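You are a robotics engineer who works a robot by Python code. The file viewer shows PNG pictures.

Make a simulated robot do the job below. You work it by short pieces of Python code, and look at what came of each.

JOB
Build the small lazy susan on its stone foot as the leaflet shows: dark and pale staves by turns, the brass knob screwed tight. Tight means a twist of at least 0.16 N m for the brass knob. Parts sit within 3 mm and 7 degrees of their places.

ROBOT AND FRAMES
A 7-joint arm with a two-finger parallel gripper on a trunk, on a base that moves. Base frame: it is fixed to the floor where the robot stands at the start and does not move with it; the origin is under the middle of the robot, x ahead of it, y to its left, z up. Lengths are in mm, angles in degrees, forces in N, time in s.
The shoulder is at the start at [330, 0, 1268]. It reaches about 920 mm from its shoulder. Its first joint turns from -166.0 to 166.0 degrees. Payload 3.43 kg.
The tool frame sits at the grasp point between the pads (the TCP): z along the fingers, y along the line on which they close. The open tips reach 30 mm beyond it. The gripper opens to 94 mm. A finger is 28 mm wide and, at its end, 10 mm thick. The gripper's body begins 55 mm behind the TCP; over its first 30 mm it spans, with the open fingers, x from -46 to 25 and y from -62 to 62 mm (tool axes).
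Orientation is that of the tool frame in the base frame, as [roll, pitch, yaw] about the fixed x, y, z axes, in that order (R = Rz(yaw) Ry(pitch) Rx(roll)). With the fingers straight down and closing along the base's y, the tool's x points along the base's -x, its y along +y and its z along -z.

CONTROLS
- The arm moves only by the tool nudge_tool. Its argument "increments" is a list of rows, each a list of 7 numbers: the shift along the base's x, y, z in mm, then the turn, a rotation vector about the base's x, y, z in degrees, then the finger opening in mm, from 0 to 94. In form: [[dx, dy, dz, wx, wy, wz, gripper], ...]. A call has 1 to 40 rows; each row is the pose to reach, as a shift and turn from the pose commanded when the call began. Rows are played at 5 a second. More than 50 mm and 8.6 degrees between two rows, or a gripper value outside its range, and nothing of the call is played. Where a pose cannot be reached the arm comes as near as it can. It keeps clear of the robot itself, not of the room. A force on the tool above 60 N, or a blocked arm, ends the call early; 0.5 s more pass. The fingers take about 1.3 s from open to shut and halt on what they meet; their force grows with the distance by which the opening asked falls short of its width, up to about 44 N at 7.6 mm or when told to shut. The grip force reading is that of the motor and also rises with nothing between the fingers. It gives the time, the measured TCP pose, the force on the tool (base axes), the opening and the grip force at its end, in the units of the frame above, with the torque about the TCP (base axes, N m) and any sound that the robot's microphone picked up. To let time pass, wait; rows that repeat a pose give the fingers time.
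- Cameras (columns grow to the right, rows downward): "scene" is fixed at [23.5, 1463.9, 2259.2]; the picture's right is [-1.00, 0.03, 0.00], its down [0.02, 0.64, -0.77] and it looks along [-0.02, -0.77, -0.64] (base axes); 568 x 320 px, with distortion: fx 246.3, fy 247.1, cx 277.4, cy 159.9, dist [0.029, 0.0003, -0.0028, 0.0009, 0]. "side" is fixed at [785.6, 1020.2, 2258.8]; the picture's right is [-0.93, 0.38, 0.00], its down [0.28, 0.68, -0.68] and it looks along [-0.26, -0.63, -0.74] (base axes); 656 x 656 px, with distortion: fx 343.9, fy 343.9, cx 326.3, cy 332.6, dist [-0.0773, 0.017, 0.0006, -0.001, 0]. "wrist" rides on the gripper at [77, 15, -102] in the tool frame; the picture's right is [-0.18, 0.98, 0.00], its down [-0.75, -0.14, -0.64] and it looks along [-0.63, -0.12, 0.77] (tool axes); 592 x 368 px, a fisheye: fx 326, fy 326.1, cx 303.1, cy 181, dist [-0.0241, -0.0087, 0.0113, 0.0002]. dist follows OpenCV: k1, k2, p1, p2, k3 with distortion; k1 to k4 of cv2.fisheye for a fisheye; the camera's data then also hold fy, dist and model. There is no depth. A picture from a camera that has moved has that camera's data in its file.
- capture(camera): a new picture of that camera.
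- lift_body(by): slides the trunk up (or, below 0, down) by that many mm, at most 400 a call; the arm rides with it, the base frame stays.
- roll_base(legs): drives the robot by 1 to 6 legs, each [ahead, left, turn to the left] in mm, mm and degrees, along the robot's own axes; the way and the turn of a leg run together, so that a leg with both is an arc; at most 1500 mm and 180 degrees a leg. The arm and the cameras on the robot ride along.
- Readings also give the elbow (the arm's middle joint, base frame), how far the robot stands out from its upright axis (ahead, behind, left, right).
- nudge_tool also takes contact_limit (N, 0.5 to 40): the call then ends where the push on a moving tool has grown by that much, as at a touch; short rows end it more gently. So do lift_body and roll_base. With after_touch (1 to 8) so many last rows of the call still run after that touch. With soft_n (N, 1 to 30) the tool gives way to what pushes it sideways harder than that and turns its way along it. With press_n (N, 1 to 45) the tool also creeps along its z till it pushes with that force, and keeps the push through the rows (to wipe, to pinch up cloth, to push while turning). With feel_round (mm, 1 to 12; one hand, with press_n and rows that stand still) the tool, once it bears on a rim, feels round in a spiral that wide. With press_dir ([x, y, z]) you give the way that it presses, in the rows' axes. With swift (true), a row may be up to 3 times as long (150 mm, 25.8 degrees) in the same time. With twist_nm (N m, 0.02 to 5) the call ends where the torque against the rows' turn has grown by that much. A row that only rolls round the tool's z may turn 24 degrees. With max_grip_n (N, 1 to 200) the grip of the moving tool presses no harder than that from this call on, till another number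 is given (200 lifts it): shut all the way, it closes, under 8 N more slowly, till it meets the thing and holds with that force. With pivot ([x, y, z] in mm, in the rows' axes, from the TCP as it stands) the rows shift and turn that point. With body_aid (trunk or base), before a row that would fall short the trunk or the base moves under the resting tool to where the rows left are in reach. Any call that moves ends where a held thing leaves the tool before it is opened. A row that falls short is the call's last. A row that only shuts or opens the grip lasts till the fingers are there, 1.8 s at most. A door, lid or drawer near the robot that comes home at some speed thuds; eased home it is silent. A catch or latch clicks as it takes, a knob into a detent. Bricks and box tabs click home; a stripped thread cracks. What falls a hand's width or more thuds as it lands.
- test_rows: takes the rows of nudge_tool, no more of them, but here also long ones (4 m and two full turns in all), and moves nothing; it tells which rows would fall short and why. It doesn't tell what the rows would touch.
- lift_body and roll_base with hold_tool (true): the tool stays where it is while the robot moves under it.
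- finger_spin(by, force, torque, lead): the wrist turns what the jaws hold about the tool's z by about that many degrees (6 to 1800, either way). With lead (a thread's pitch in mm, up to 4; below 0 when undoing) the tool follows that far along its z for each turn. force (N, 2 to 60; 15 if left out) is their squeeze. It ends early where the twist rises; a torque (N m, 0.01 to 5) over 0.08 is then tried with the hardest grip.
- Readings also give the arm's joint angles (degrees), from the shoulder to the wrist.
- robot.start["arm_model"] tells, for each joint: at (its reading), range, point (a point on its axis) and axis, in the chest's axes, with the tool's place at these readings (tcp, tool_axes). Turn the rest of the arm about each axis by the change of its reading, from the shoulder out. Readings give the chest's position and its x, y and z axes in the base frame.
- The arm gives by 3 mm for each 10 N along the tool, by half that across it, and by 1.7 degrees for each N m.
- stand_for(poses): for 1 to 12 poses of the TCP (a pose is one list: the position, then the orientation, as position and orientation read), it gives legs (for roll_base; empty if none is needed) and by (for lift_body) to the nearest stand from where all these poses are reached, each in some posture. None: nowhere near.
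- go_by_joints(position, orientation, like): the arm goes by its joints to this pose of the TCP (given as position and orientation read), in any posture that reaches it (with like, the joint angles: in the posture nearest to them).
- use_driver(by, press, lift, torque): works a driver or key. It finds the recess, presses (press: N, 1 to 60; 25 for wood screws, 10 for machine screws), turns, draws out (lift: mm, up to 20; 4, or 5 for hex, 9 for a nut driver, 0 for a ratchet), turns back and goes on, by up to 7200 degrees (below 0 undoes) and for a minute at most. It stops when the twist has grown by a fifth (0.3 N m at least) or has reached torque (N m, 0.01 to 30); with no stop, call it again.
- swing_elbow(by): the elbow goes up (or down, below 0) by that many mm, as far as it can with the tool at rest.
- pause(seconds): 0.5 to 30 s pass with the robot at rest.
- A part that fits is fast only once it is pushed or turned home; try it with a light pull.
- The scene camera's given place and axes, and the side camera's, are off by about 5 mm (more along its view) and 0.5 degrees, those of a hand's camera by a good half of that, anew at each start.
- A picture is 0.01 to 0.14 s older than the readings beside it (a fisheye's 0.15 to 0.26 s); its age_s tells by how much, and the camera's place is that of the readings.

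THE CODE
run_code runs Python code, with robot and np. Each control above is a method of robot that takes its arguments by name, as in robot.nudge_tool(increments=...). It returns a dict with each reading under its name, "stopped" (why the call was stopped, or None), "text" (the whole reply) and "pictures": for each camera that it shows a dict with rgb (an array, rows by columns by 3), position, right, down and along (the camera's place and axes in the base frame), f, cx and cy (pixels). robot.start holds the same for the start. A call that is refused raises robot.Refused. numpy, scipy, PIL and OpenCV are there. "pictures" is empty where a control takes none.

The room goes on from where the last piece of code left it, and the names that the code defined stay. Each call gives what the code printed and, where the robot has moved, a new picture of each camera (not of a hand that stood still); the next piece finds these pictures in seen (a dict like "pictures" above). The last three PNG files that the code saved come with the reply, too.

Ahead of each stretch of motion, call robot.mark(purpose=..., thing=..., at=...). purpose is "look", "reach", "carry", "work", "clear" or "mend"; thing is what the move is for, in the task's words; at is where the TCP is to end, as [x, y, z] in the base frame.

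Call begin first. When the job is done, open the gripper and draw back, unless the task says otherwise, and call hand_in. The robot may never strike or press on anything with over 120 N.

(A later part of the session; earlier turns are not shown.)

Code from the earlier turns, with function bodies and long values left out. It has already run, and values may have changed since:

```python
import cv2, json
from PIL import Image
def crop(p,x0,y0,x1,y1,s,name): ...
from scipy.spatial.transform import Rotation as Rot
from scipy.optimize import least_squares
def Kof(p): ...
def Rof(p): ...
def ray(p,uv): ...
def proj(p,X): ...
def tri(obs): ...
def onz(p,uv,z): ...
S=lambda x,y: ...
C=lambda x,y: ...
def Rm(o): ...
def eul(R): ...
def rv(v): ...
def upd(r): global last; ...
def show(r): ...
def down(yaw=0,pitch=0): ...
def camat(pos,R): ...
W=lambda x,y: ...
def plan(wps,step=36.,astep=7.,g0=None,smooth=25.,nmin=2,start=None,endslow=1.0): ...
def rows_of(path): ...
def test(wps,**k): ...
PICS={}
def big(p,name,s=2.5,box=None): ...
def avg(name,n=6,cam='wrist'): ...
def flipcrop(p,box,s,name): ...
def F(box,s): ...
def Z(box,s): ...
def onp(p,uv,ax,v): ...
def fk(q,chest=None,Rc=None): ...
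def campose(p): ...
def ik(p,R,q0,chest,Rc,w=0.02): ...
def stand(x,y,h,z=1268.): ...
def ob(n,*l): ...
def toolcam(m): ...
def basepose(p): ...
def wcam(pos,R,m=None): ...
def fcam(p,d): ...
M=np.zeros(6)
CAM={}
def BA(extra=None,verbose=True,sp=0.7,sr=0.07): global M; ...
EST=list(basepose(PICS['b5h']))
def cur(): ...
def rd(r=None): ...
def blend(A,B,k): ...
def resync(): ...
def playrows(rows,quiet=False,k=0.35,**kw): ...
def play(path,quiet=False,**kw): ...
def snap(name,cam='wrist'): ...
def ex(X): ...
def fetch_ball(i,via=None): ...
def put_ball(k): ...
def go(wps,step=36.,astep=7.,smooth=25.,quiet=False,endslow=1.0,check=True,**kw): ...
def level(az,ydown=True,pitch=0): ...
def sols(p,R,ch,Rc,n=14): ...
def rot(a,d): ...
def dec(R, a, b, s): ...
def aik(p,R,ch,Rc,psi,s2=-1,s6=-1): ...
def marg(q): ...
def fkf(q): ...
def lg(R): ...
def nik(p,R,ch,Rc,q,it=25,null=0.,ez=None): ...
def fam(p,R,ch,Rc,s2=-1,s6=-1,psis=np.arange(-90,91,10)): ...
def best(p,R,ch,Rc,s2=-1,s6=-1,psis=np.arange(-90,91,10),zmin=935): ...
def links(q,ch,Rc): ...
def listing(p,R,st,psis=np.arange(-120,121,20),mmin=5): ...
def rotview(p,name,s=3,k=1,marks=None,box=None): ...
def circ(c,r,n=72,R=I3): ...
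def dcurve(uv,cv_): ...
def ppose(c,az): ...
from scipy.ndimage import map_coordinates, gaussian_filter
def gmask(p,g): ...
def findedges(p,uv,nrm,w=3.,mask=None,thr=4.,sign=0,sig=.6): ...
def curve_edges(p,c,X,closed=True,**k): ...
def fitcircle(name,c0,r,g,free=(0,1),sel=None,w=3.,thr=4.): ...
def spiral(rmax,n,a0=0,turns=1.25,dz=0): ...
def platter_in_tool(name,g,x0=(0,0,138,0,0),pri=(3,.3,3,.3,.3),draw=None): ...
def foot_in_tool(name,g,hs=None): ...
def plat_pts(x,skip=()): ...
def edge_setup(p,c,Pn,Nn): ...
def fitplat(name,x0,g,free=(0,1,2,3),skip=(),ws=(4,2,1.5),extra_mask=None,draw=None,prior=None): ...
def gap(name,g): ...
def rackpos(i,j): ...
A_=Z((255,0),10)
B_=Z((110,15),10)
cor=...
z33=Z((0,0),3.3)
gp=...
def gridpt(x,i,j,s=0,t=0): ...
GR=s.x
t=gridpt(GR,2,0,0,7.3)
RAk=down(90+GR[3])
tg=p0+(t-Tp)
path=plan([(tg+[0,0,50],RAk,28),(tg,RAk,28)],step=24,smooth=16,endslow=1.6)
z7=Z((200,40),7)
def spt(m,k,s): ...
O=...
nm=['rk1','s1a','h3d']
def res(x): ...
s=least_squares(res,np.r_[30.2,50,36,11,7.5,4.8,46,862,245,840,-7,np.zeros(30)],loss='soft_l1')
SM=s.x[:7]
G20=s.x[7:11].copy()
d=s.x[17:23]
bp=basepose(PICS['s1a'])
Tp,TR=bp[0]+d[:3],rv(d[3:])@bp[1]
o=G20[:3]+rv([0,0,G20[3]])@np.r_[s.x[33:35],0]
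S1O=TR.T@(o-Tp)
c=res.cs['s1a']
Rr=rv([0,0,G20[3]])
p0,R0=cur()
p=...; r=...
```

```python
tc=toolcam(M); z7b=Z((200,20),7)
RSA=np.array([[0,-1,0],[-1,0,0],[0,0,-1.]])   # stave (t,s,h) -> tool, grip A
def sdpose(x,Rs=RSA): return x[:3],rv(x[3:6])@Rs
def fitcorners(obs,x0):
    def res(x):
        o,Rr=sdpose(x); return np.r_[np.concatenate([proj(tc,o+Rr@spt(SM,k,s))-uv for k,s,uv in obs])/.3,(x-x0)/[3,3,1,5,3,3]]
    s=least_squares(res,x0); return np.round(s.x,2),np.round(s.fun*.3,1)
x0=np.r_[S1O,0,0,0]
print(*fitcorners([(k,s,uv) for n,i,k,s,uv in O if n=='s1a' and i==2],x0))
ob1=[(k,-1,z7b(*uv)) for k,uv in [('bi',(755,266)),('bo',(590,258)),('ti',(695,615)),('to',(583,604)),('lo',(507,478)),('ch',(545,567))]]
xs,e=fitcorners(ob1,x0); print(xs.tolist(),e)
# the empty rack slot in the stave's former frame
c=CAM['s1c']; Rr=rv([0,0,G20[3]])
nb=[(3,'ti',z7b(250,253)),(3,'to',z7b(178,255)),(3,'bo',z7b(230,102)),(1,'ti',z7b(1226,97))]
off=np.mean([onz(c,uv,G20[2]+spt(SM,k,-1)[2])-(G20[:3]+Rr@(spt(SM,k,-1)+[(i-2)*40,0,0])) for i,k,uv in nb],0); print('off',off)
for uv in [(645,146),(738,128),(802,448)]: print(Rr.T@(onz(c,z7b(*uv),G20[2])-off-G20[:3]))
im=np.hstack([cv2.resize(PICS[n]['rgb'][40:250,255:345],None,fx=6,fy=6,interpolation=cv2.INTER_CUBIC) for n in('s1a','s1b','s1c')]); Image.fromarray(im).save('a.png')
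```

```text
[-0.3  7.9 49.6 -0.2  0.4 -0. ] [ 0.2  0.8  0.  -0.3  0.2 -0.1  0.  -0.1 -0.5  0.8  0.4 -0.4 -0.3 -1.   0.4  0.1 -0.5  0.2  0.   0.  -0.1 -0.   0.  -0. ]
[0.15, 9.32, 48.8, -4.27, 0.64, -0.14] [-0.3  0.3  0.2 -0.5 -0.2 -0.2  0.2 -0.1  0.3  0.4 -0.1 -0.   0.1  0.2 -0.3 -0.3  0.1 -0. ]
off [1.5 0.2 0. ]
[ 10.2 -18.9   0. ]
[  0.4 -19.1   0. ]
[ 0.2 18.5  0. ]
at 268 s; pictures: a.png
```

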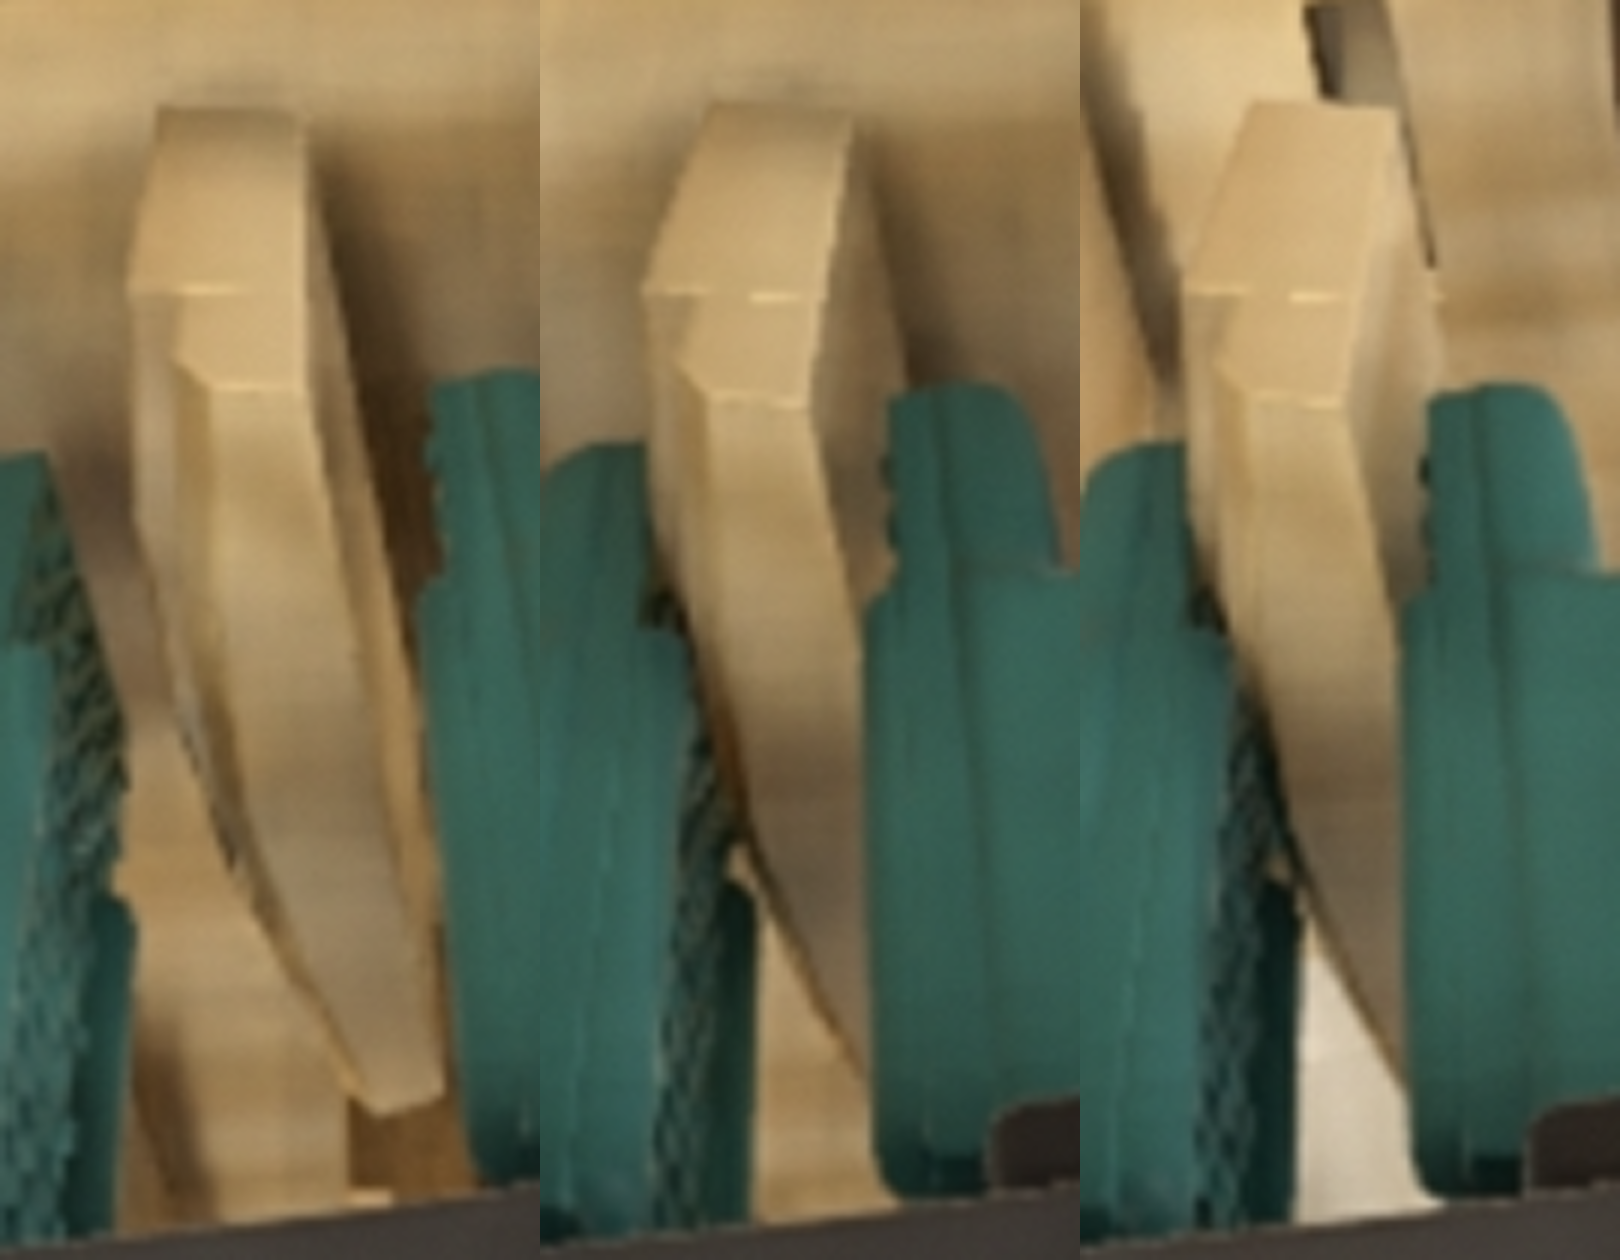

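```python
from scipy.spatial import ConvexHull
RI=115.3; HW=30.1; HS=51.1; HL=37.7; HCH=47.6; TEN=5.45
def prof(Te):
    s=HW+np.tan(np.radians(15))*Te; r=np.hypot(RI+Te,s); a=np.arcsin(s/r)*np.linspace(-1,1,5)
    return np.c_[r*np.cos(a)-RI,r*np.sin(a)]
def ring(Te,h): return np.c_[np.r_[[[0,-HW]],prof(Te),[[0,HW]]],np.full(7,h)]
RB,RL,RW,RCH,RT=ring(10.84,0),ring(10.84,HL),ring(7.66,HL),ring(7.66,HCH),ring(5.26,HS)
HULLS=[ConvexHull(np.r_[RB,RL]).equations,ConvexHull(np.r_[RW,RCH,RT]).equations]
VERT=np.r_[RB,RL,RT]
ED=[]
for Rg in (RB,RT): ED+=[(Rg[i],Rg[(i+1)%7]) for i in range(7)]
ED+=[(RL[i],RL[i+1]) for i in range(1,5)]
ED+=[(RB[0],RT[0]),(RB[6],RT[6]),(RB[1],RL[1]),(RB[5],RL[5]),(RW[1],RCH[1]),(RW[5],RCH[5])]
EP=[];ET=[];EI=[]
for i,(a,b) in enumerate(ED):
    L_=np.linalg.norm(b-a); n=int(max(4,L_/(1.2 if L_<13 else 2.5)))
    for t in np.linspace(.8/L_,1-.8/L_,n): EP.append(a+(b-a)*t); ET.append((b-a)/L_); EI.append(i)
EP=np.array(EP);ET=np.array(ET);EI=np.array(EI)
def blocked(cam,Pn,hulls=HULLS,eps=.12):
    d=Pn-cam; out=np.zeros(len(Pn),bool)
    for Hq in hulls:
        a=Hq[:,:3]@cam+Hq[:,3]+eps; b=d@Hq[:,:3].T
        with np.errstate(divide='ignore',invalid='ignore'): t=-a/b
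        lo=np.where(b<0,t,0).max(1); hi=np.where(b>0,t,1).min(1); out|=(np.maximum(lo,0)<np.minimum(hi,1))
    return out
RSB=rv([0,0,180])@RSA
def stave_edges(c,o,Rr):
    vis=~blocked(Rr.T@(c['position']-o),EP); X=o+EP[vis]@Rr.T; uv=proj(c,X); tg=proj(c,X+.3*ET[vis]@Rr.T)-uv
    n=np.c_[tg[:,1],-tg[:,0]]; n/=np.linalg.norm(n,axis=1)[:,None]; return vis,uv,n
def fitstave(name,g,x0,Rs,pri=(2,2,.8,4,.7,.5),search=True,draw=None,xp=None):
    p=PICS[name]; tc=toolcam(M); mk=gmask(p,g); x0=np.array(x0,float); x=x0.copy(); xp=x0 if xp is None else np.array(xp,float)
    im=gaussian_filter(np.log(p['rgb'].astype(float)+15),(.7,.7,0)); gy,gx=np.gradient(im,axis=(0,1))
    if search:
        bs=[]
        for tl in np.arange(-6,6.1,1.):
            xx=x0+[0,0,0,tl-x0[3],0,0]; vis,_,n=stave_edges(tc,*sdpose(xx,Rs)); o,Rr=sdpose(xx,Rs); X=o+EP[vis]@Rr.T
            for dy in np.arange(-3,3.1,.35):
              for dx in np.arange(-2,2.1,.5):
                uv=proj(tc,X+[dx,dy,0]); i=np.clip(uv[:,1].round().astype(int),0,367); j=np.clip(uv[:,0].round().astype(int),0,591)
                gm=np.linalg.norm(gx[i,j]*n[:,:1]+gy[i,j]*n[:,1:],axis=1); bs.append(((np.sqrt(np.minimum(gm,.25))*~mk[i,j]).sum()-.03*(~mk[i,j]).sum()*3,dx,dy,tl))
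        _,dx,dy,tl=max(bs); x=x0+[dx,dy,0,tl-x0[3],0,0]
    for w in (2,1.3,1.):
        vis,uv,n=stave_edges(tc,*sdpose(x,Rs)); ob_,ok=findedges(p,uv,n,w=w,mask=mk,thr=2.2,sig=.5); Pn=EP[vis][ok]
        def res(x):
            o,Rr=sdpose(x,Rs); return np.r_[((proj(tc,o+Pn@Rr.T)-ob_[ok])*n[ok]).sum(1)/.4,(x-xp)/pri]
        def loss(z):
            r=np.array([np.log1p(z),1/(1+z),-1/(1+z)**2]); r[:,-6:]=np.array([z[-6:],np.ones(6),np.zeros(6)]); return r
        s=least_squares(res,x,loss=loss); x=s.x
    if draw:
        rotview(p,draw,6,0,np.r_[stave_edges(tc,*sdpose(x,Rs))[1]],(240,30,370,250))
    return x,int(ok.sum()),round(float(np.median(abs(s.fun[:-6]))*.4),2)
XA=np.array([0,7.45,49.5,0,0,0]); XB=np.array([0,-7.45,49.5,0,0,0])
for n_,g_ in (('s1a',28),('s1b',15),('s1c',15)):
    a=fitstave(n_,g_,XA,RSA,draw='a.png' if n_=='s1c' else None); print(n_,np.round(a[0],2).tolist(),a[1:])
XH=a[0]
```

```text
s1a [0.05, 7.94, 48.98, -0.13, 0.38, 0.26] (145, 0.29)
s1b [0.38, 8.88, 48.13, -3.8, 0.14, 0.52] (95, 0.31)
s1c [0.16, 9.02, 48.35, -4.25, 0.07, 0.59] (73, 0.24)
at 268 s; pictures: a.png
```

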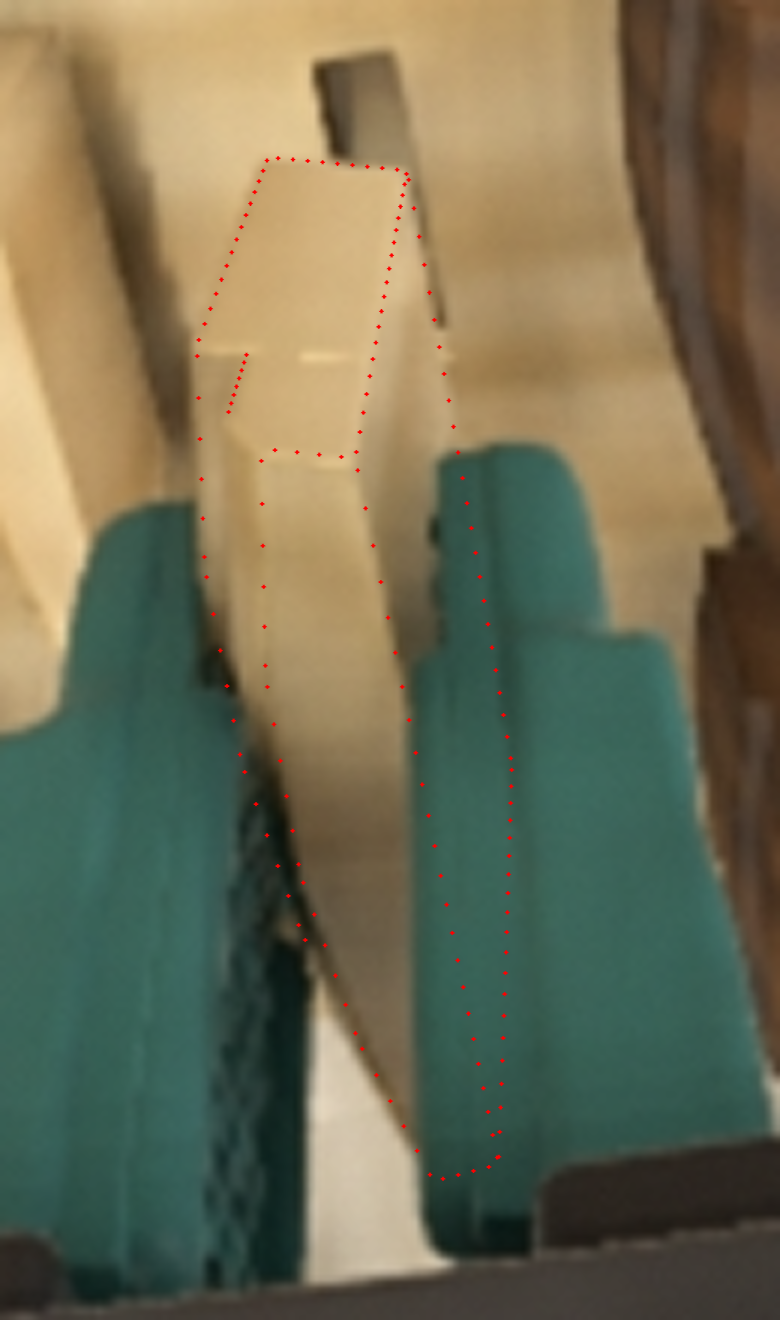

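```python
PL=np.array([858.8,14.8,875.0,25.75,116.52,124.98,18.22,133.4])
FILLED=[]
def slotframe(x,k,dr=0,dt=0,dh=0):
    Rr=rv([0,0,x[3]+30*k]); return x[:3]+Rr@np.array([RI+dr,dt,dh]),Rr
def toolfor(o,Rr,xh,Rs):
    oh,Rh=sdpose(xh,Rs); R=Rr@Rh.T; return o-R@oh,R
def stave_mask(name,items,dil=5):
    m=np.zeros((368,592),np.uint8); c=CAM[name]
    for o,Rr in items:
        X=o+VERT@Rr.T
        if np.min((X-c['position'])@c['along'])<5: continue
        cv2.fillConvexPoly(m,cv2.convexHull(proj(c,X).astype(np.float32)).round().astype(np.int32),1)
    return cv2.dilate(m,np.ones((dil,dil),np.uint8))>0
def measure(name,k,xh,Rs,draw='a.png',x0=None,ws=(4,2,1.3)):
    p=PICS[name]; Tp,TR=basepose(p); x0=PL if x0 is None else x0
    a=fitstave(name,15,xh,Rs,search=False); oh,Rh=sdpose(a[0],Rs)
    em=stave_mask(name,[slotframe(x0,j) for j in FILLED],7)|stave_mask(name,[(Tp+TR@oh,TR@Rh)])
    b=fitplat(name,x0,15,(0,1,2,3),skip=FILLED,extra_mask=em,ws=ws,prior=lambda z:(z[:4]-x0[:4])/[2,2,1.5,1.])
    o,Rr=slotframe(b[0],k); e=Rr.T@(Tp+TR@oh-o); w=Rot.from_matrix(Rr.T@TR@Rh).as_rotvec(degrees=True)
    print(name,'hand',np.round(a[0],2).tolist(),a[1:],'platter',np.round(b[0][:4],2).tolist(),b[1:],'| off radial,tang,up',np.round(e,2).tolist(),'turn',np.round(w,2).tolist())
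    if draw:
        c=CAM[name]; Pn,_,K=plat_pts(b[0],FILLED); uv=proj(c,Pn); ins=(uv[:,0]>0)&(uv[:,0]<591)&(uv[:,1]>0)&(uv[:,1]<367)
        uv=uv[ins]; uv=uv[~(em|gmask(p,15))[uv[:,1].round().astype(int),uv[:,0].round().astype(int)]]
        rotview(p,draw,3,0,np.r_[uv,stave_edges(toolcam(M),oh,Rh)[1][::2]],(0,0,592,260))
    return a[0],b[0],e,w
K=11
t,Rt=toolfor(*slotframe(PL,K,dh=19),XH,RSA); print(t,eul(Rt))
p0,R0=cur(); u=(t-p0)[:2]; u/=np.linalg.norm(u)
path=plan([(np.r_[t[:2]-u*30,972],Rt,0),(np.r_[t[:2],960],Rt,0),(t,Rt,0)],smooth=18,endslow=1.8)
print(robot.test_rows(increments=rows_of(path))['text'])
r=play(path+[path[-1]]*2)
snap('s1h'); XH,PX,e,w=measure('s1h',K,XH,RSA)
```

```text
[979.2   6.  942.9] [-175.8    0.1  -93.7]
every row is in reach
{'t': 270.9, 'position': [979.9, 4.9, 943.2], 'orientation': [-175.8, 0.0, -93.5], 'wrist_force': [0.8, -1.4, -1.2], 'wrist_torque': [-0.01, 0.02, 0.0], 'grip_width': 15.1, 'grasp_force': 43.7, 'joint angles': [-116.5, -55.4, 93.6, 84.1, 53.6, -85.7, -66.9], 'elbow': [622.6, -14.3, 1171.2], 'stopped': None}
  > mean force: [0.12, -0.28, -0.38]
  > joints allow a turn about the tool's z of: [260.0, -110.0]
  read-pred [ 0.7 -1.1  0.3]
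s1h hand [1.18, 9.3, 45.81, -4.26, 0.42, 0.36] (88, 0.29) platter [860.0, 13.57, 875.11, 25.75] (93, 0.17) | off radial,tang,up [-1.21, -0.82, 21.8] turn [-0.32, 0.06, 0.32]
at 271 s; pictures: scene, wrist, side, a.png
```

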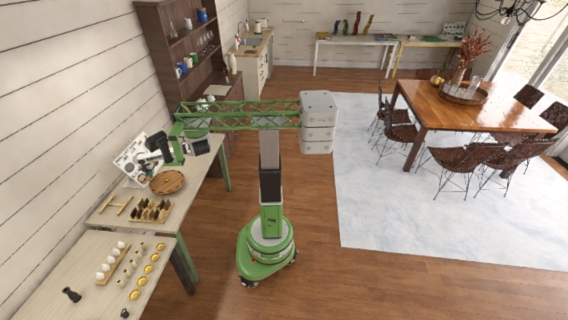

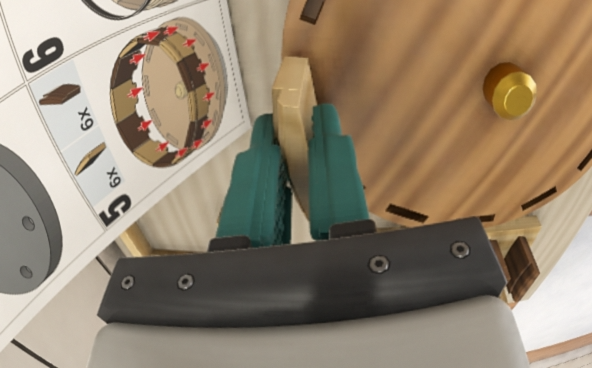

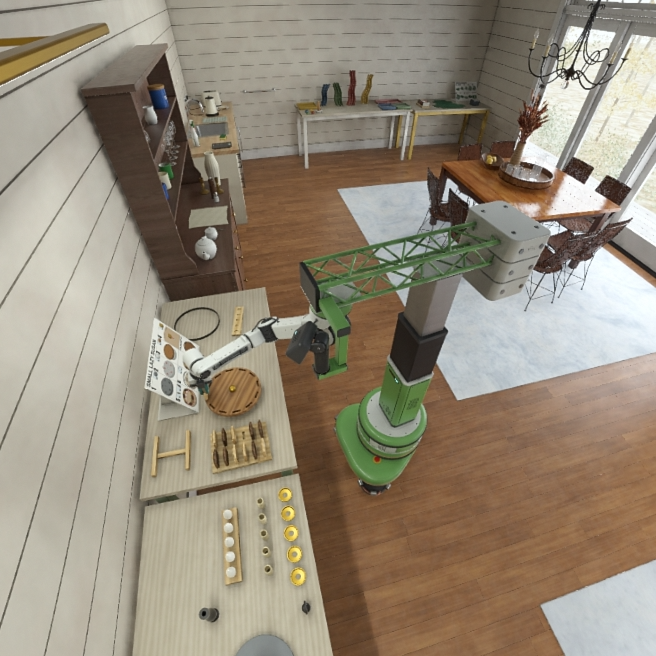

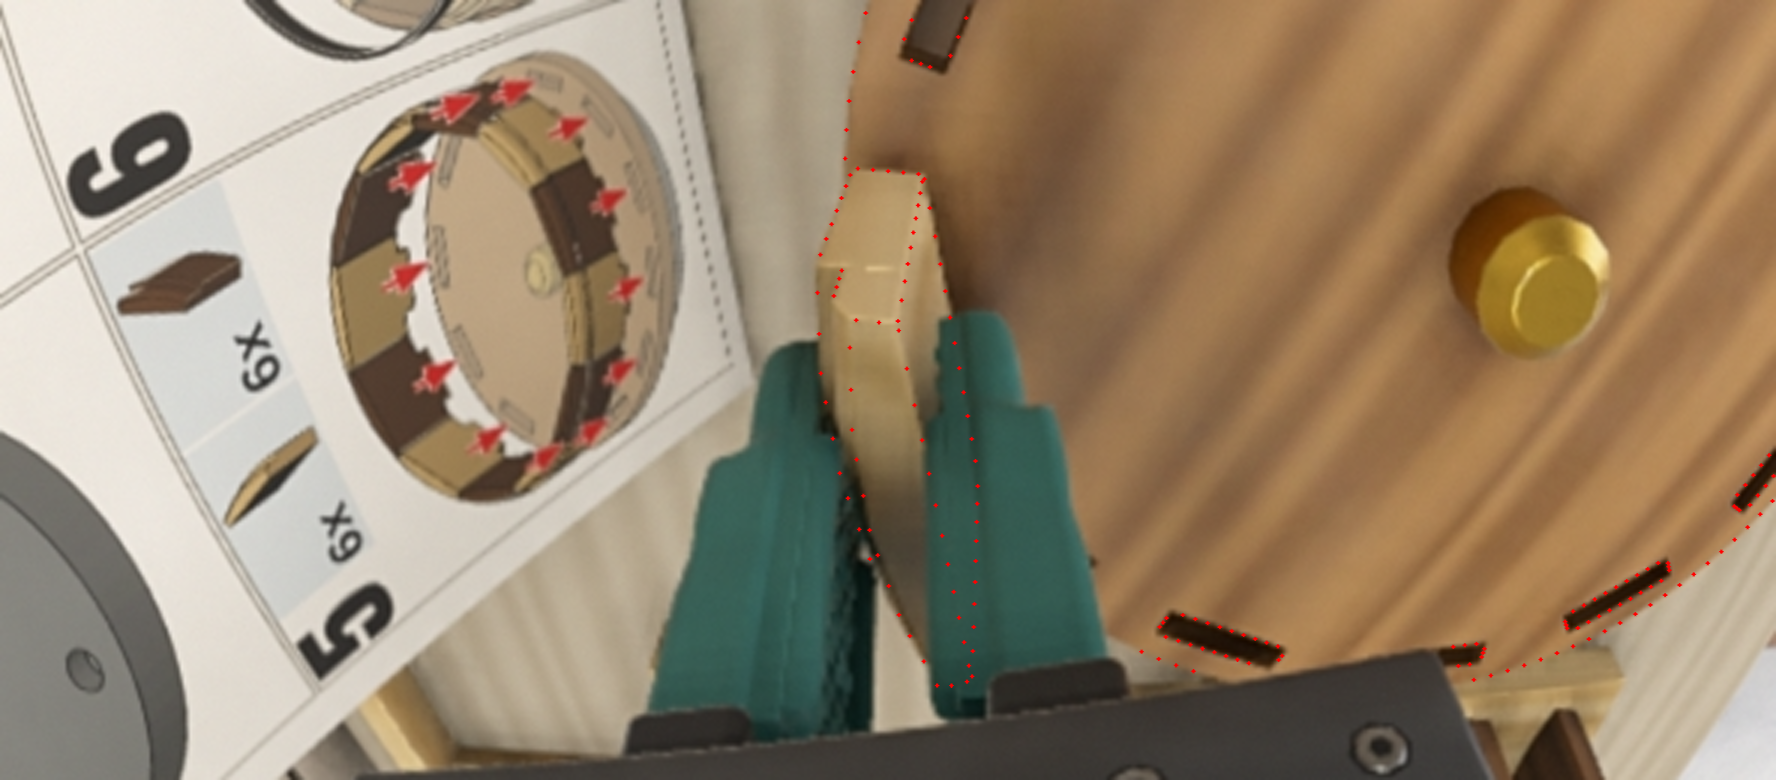

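```python
_fitstave=fitstave
def fitstave(name,g,x0,Rs,pri=(2,2,.05,4,.3,.4),**k): return _fitstave(name,g,x0,Rs,pri=np.array(pri),**k)
XH=np.array([0,9.1,49.0,-4.25,0.2,0.2])
for n_ in ('s1b','s1c'):
    a=fitstave(n_,15,XH,RSA,search=False); print(np.round(a[0],2).tolist(),a[1:])
XH,PX,e,w=measure('s1h',K,XH,RSA,draw=None)
rotview(PICS['s1h'],'a.png',9,0,stave_edges(toolcam(M),*sdpose(XH,RSA))[1],(255,40,345,160))
```

```text
[0.15, 8.88, 48.99, -4.04, 0.84, 0.47] (91, 0.26)
[-0.14, 9.02, 49.0, -4.47, 0.52, 0.71] (76, 0.3)
s1h hand [-0.05, 9.24, 48.99, -4.8, 0.71, 0.56] (73, 0.3) platter [860.0, 13.57, 875.11, 25.75] (93, 0.17) | off radial,tang,up [-0.93, 0.43, 18.63] turn [-0.61, 0.6, 0.1]
at 271 s; pictures: a.png
```

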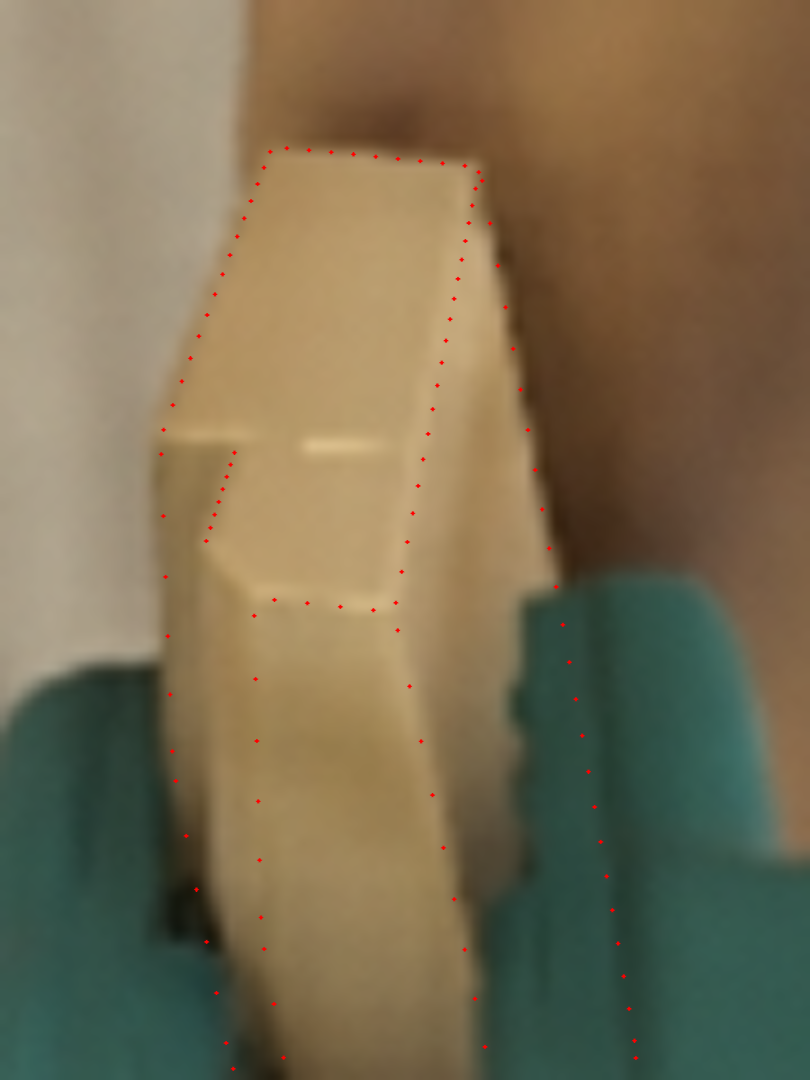

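```python
def insert(k,e,w,px,lim=6,over=2.5,step=2.0,dw=.5):
    _,Rr=slotframe(px,k); d=-Rr@np.array([e[0],e[1],0]); wv=-Rr@np.array(w)*dw
    # turn about the stave's foot, 49 mm under the TCP
    d=d+np.cross(np.radians(wv),[0,0,49.])
    zs=np.r_[1.,2.5,np.arange(4,e[2]+over+step-.01,step)]
    return playrows([[d[0],d[1],-z,*wv,0] for z in zs],contact_limit=lim)
robot.mark(purpose='work',thing='pale stave',at=(cur()[0]-[0,0,19]).tolist())
r=insert(K,e,w,PX)
snap('s1i'); _=measure('s1i',K,XH,RSA)
```

```text
{'t': 274.1, 'position': [979.8, 4.5, 922.9], 'orientation': [-175.4, 0.1, -93.5], 'wrist_force': [-0.3, 0.1, 1.6], 'wrist_torque': [0.04, 0.05, 0.02], 'grip_width': 15.1, 'grasp_force': 43.8, 'joint angles': [-116.9, -54.4, 92.6, 81.7, 52.7, -82.9, -67.6], 'elbow': [622.2, -9.4, 1165.3], 'stopped': "stopped in row 12: the force on the tool changed by as much as was asked; the commanded pose now lies on the row's line, as far along as the tool got"}
  > joints allow a turn about the tool's z of: [260.0, -110.0]
  > stopped in row 12: the force on the tool changed by as much as was asked; the commanded pose now lies on the row's line, as far along as the tool got
  read-pred [-0.3 -0.4  1.9]
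s1i hand [-0.01, 9.1, 48.98, -4.93, 0.84, 0.89] (84, 0.33) platter [859.45, 12.97, 875.3, 26.0] (59, 0.1) | off radial,tang,up [-0.25, 0.04, -1.32] turn [-0.7, 0.37, -0.45]
at 274 s; pictures: scene, wrist, side, a.png
```

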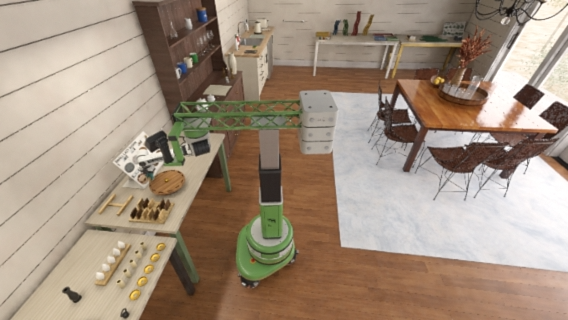

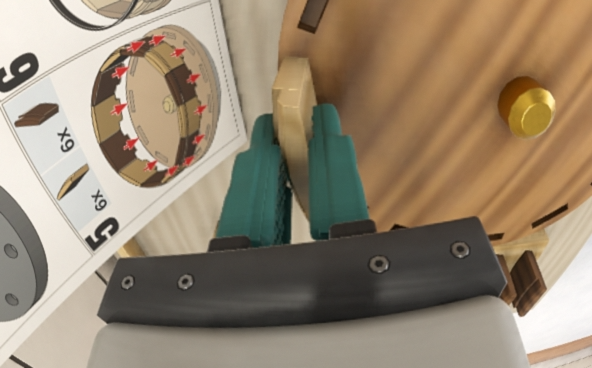

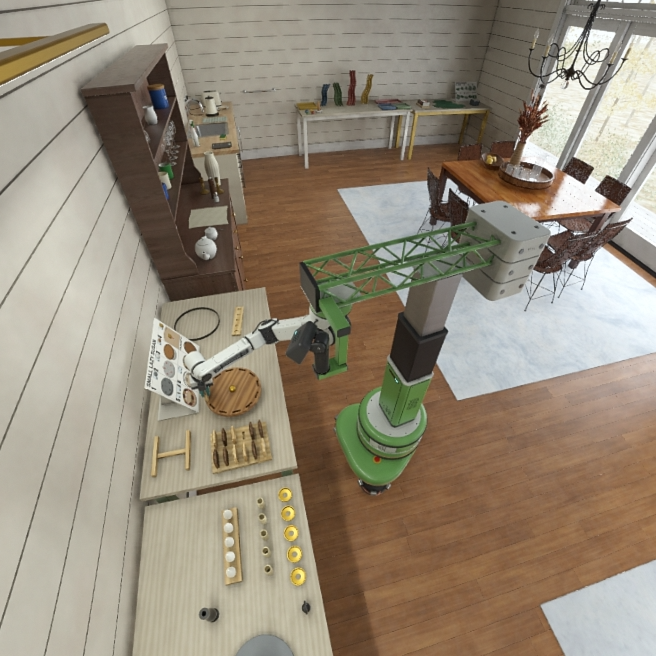

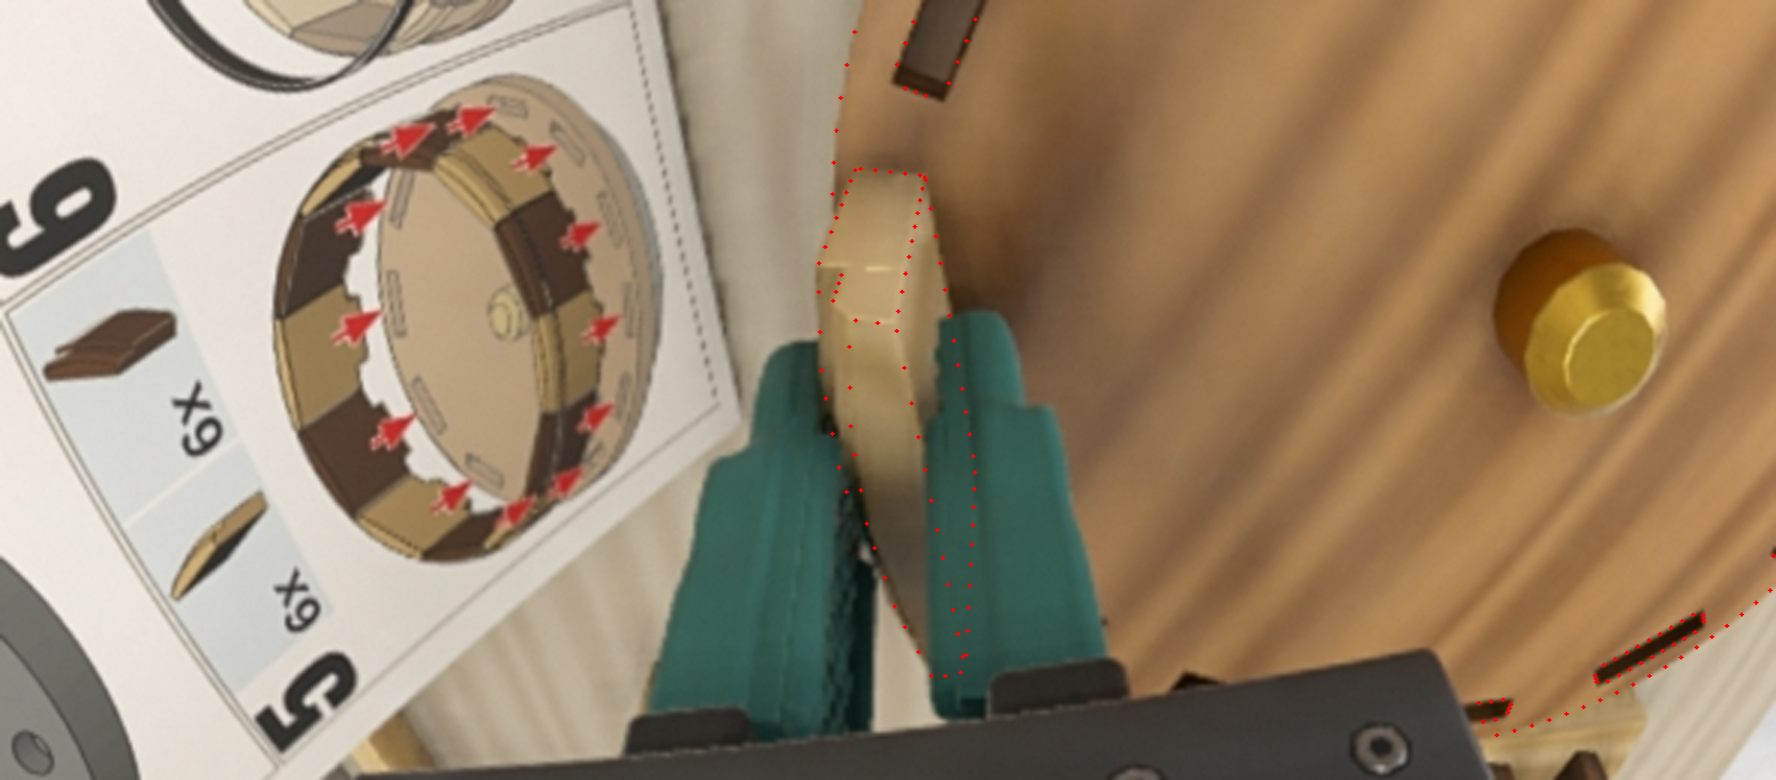

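```python
r=playrows([[0,0,-z,0,0,0,0] for z in (1.2,2.4,3.6,4.2,4.2,4.2)])
snap('s1p'); _=measure('s1p',K,XH,RSA,draw=None)
r=playrows([[0,0,z,0,0,0,0] for z in (2,4,5.5,6.5,6.5,6.5)])
snap('s1q'); _=measure('s1q',K,XH,RSA,draw=None)
im=np.hstack([cv2.resize(PICS[n]['rgb'][0:160,250:370],None,fx=5,fy=5,interpolation=cv2.INTER_CUBIC) for n in('s1i','s1p','s1q')]); Image.fromarray(im).save('a.png')
```

```text
{'t': 275.3, 'position': [978.7, 5.4, 924.0], 'orientation': [-175.3, 0.0, -93.6], 'wrist_force': [-0.6, -0.8, 7.7], 'wrist_torque': [0.07, 0.06, -0.02], 'grip_width': 15.1, 'grasp_force': 43.1, 'joint angles': [-116.9, -54.3, 92.6, 81.6, 52.7, -82.8, -67.7], 'elbow': [622.2, -9.4, 1165.3], 'stopped': None}
  > mean force: [-0.18, 0.45, 7.01]
  > joints allow a turn about the tool's z of: [260.0, -110.0]
  read-pred [-1.1  0.9  5.3]
s1p hand [-0.02, 9.11, 48.98, -5.0, 0.8, 0.95] (87, 0.33) platter [859.42, 13.72, 876.85, 25.77] (63, 0.16) | off radial,tang,up [0.06, 0.23, -2.81] turn [-0.71, 0.34, -0.37]
{'t': 276.6, 'position': [979.9, 6.1, 926.1], 'orientation': [-175.4, 0.0, -93.6], 'wrist_force': [1.0, -0.5, -0.3], 'wrist_torque': [0.03, 0.01, 0.01], 'grip_width': 15.1, 'grasp_force': 44.9, 'joint angles': [-116.7, -54.5, 92.5, 82.2, 52.8, -83.2, -67.3], 'elbow': [621.5, -10.3, 1163.1], 'stopped': None}
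  > mean force: [0.25, -0.16, -0.67]
  > joints allow a turn about the tool's z of: [260.0, -110.0]
  read-pred [ 1.2  0.7 -4.4]
s1q hand [0.03, 9.1, 48.98, -4.89, 0.9, 0.97] (86, 0.29) platter [860.14, 14.59, 875.81, 26.05] (60, 0.14) | off radial,tang,up [-0.53, -0.17, 1.13] turn [-0.84, 0.29, -0.58]
at 277 s; pictures: scene, wrist, side, a.png
```

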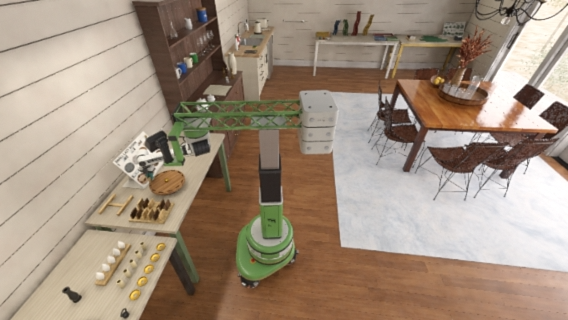

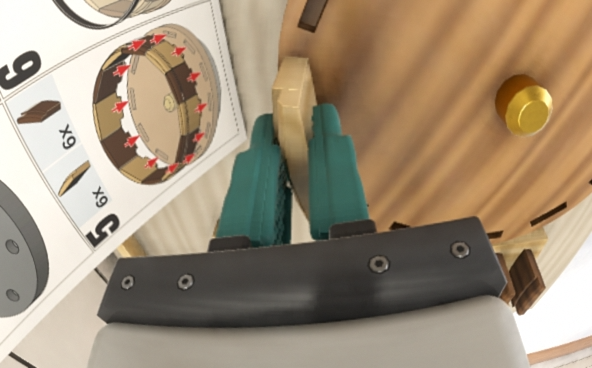

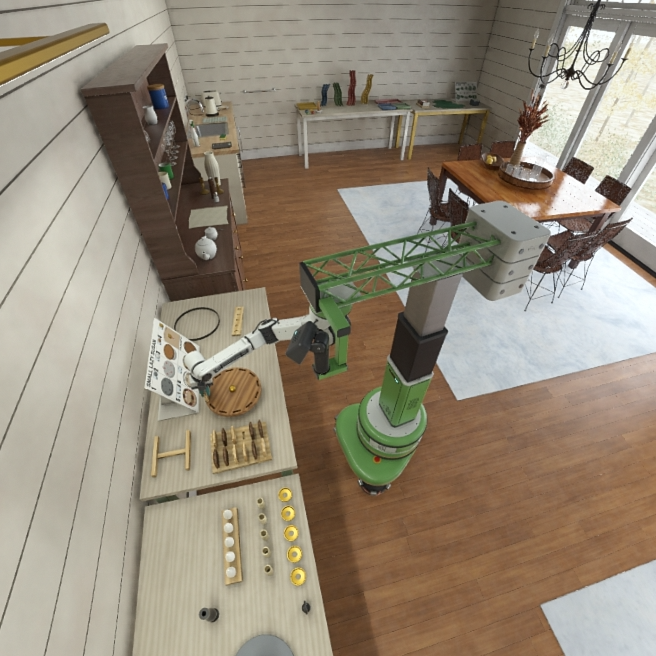

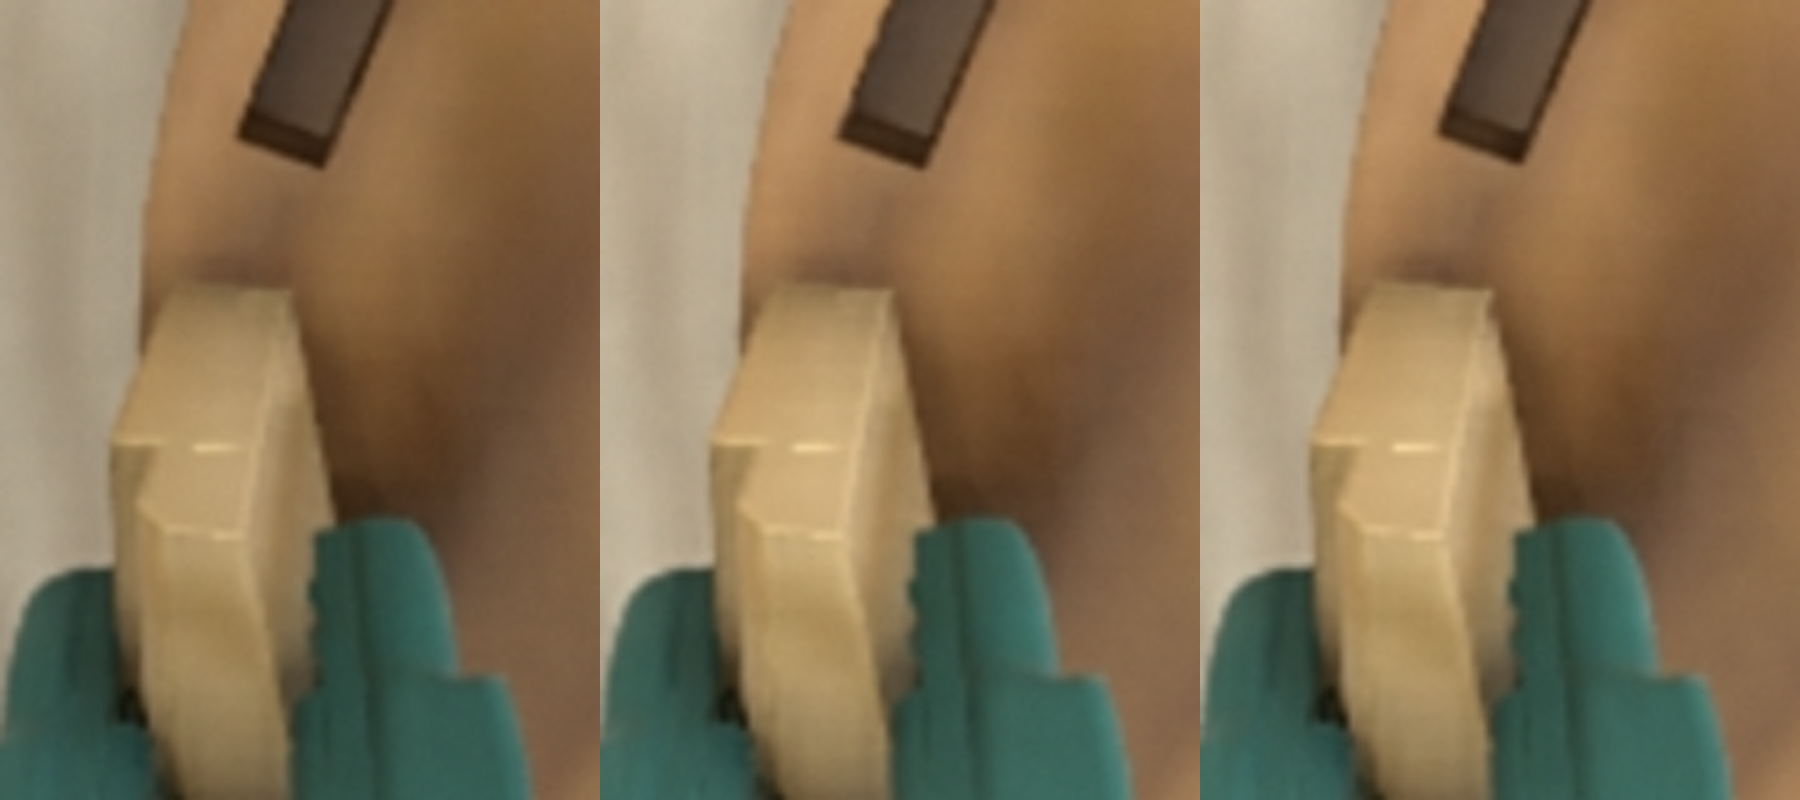

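```python
resync(); EST[0][:]=basepose(PICS['s1q'])[0]
r=playrows([[0,0,-z,0,0,0,0] for z in (2,4,6,8,9.5,11,12,12,12)])
snap('s1r'); _=measure('s1r',K,XH,RSA,draw=None)
r=playrows([[0,0,z,0,0,0,0] for z in (3,6,9,11,12,12,12)])
snap('s1s'); _=measure('s1s',K,XH,RSA,draw=None)
im=np.hstack([cv2.resize(PICS[n]['rgb'][0:160,250:370],None,fx=5,fy=5,interpolation=cv2.INTER_CUBIC) for n in('s1q','s1r','s1s')]); Image.fromarray(im).save('a.png')
```

```text
{'t': 278.5, 'position': [979.6, 4.1, 922.3], 'orientation': [-175.3, 0.2, -93.9], 'wrist_force': [-1.7, 1.5, 18.9], 'wrist_torque': [0.08, 0.24, -0.06], 'grip_width': 15.1, 'grasp_force': 44.0, 'joint angles': [-117.0, -54.4, 92.5, 81.2, 52.8, -82.5, -67.5], 'elbow': [619.5, -9.0, 1164.4], 'stopped': None}
  > mean force: [-1.36, 1.52, 17.67]
  > joints allow a turn about the tool's z of: [260.0, -110.0]
  read-pred [-0.2 -2.1  7.8]
s1r hand [-0.08, 9.25, 48.98, -5.18, 0.78, 0.9] (78, 0.31) platter [858.54, 11.61, 877.7, 24.61] (57, 0.18) | off radial,tang,up [0.99, 3.76, -5.26] turn [-0.51, 0.47, 0.54]
{'t': 280.0, 'position': [979.2, 5.6, 925.6], 'orientation': [-175.4, 0.2, -93.9], 'wrist_force': [-0.3, 0.3, -1.2], 'wrist_torque': [0.03, 0.0, 0.03], 'grip_width': 15.1, 'grasp_force': 43.8, 'joint angles': [-116.5, -54.6, 92.3, 82.3, 53.0, -83.1, -67.1], 'elbow': [621.3, -8.4, 1163.3], 'stopped': None}
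  > mean force: [0.13, 0.23, 0.24]
  > joints allow a turn about the tool's z of: [260.0, -110.0]
  read-pred [-0.4  1.5 -8.7]
s1s hand [-0.06, 9.28, 48.98, -5.23, 0.84, 0.97] (76, 0.25) platter [860.0, 13.7, 875.52, 25.86] (60, 0.08) | off radial,tang,up [-0.6, -0.1, 1.14] turn [-0.62, 0.6, -0.69]
at 280 s; pictures: scene, wrist, side, a.png
```

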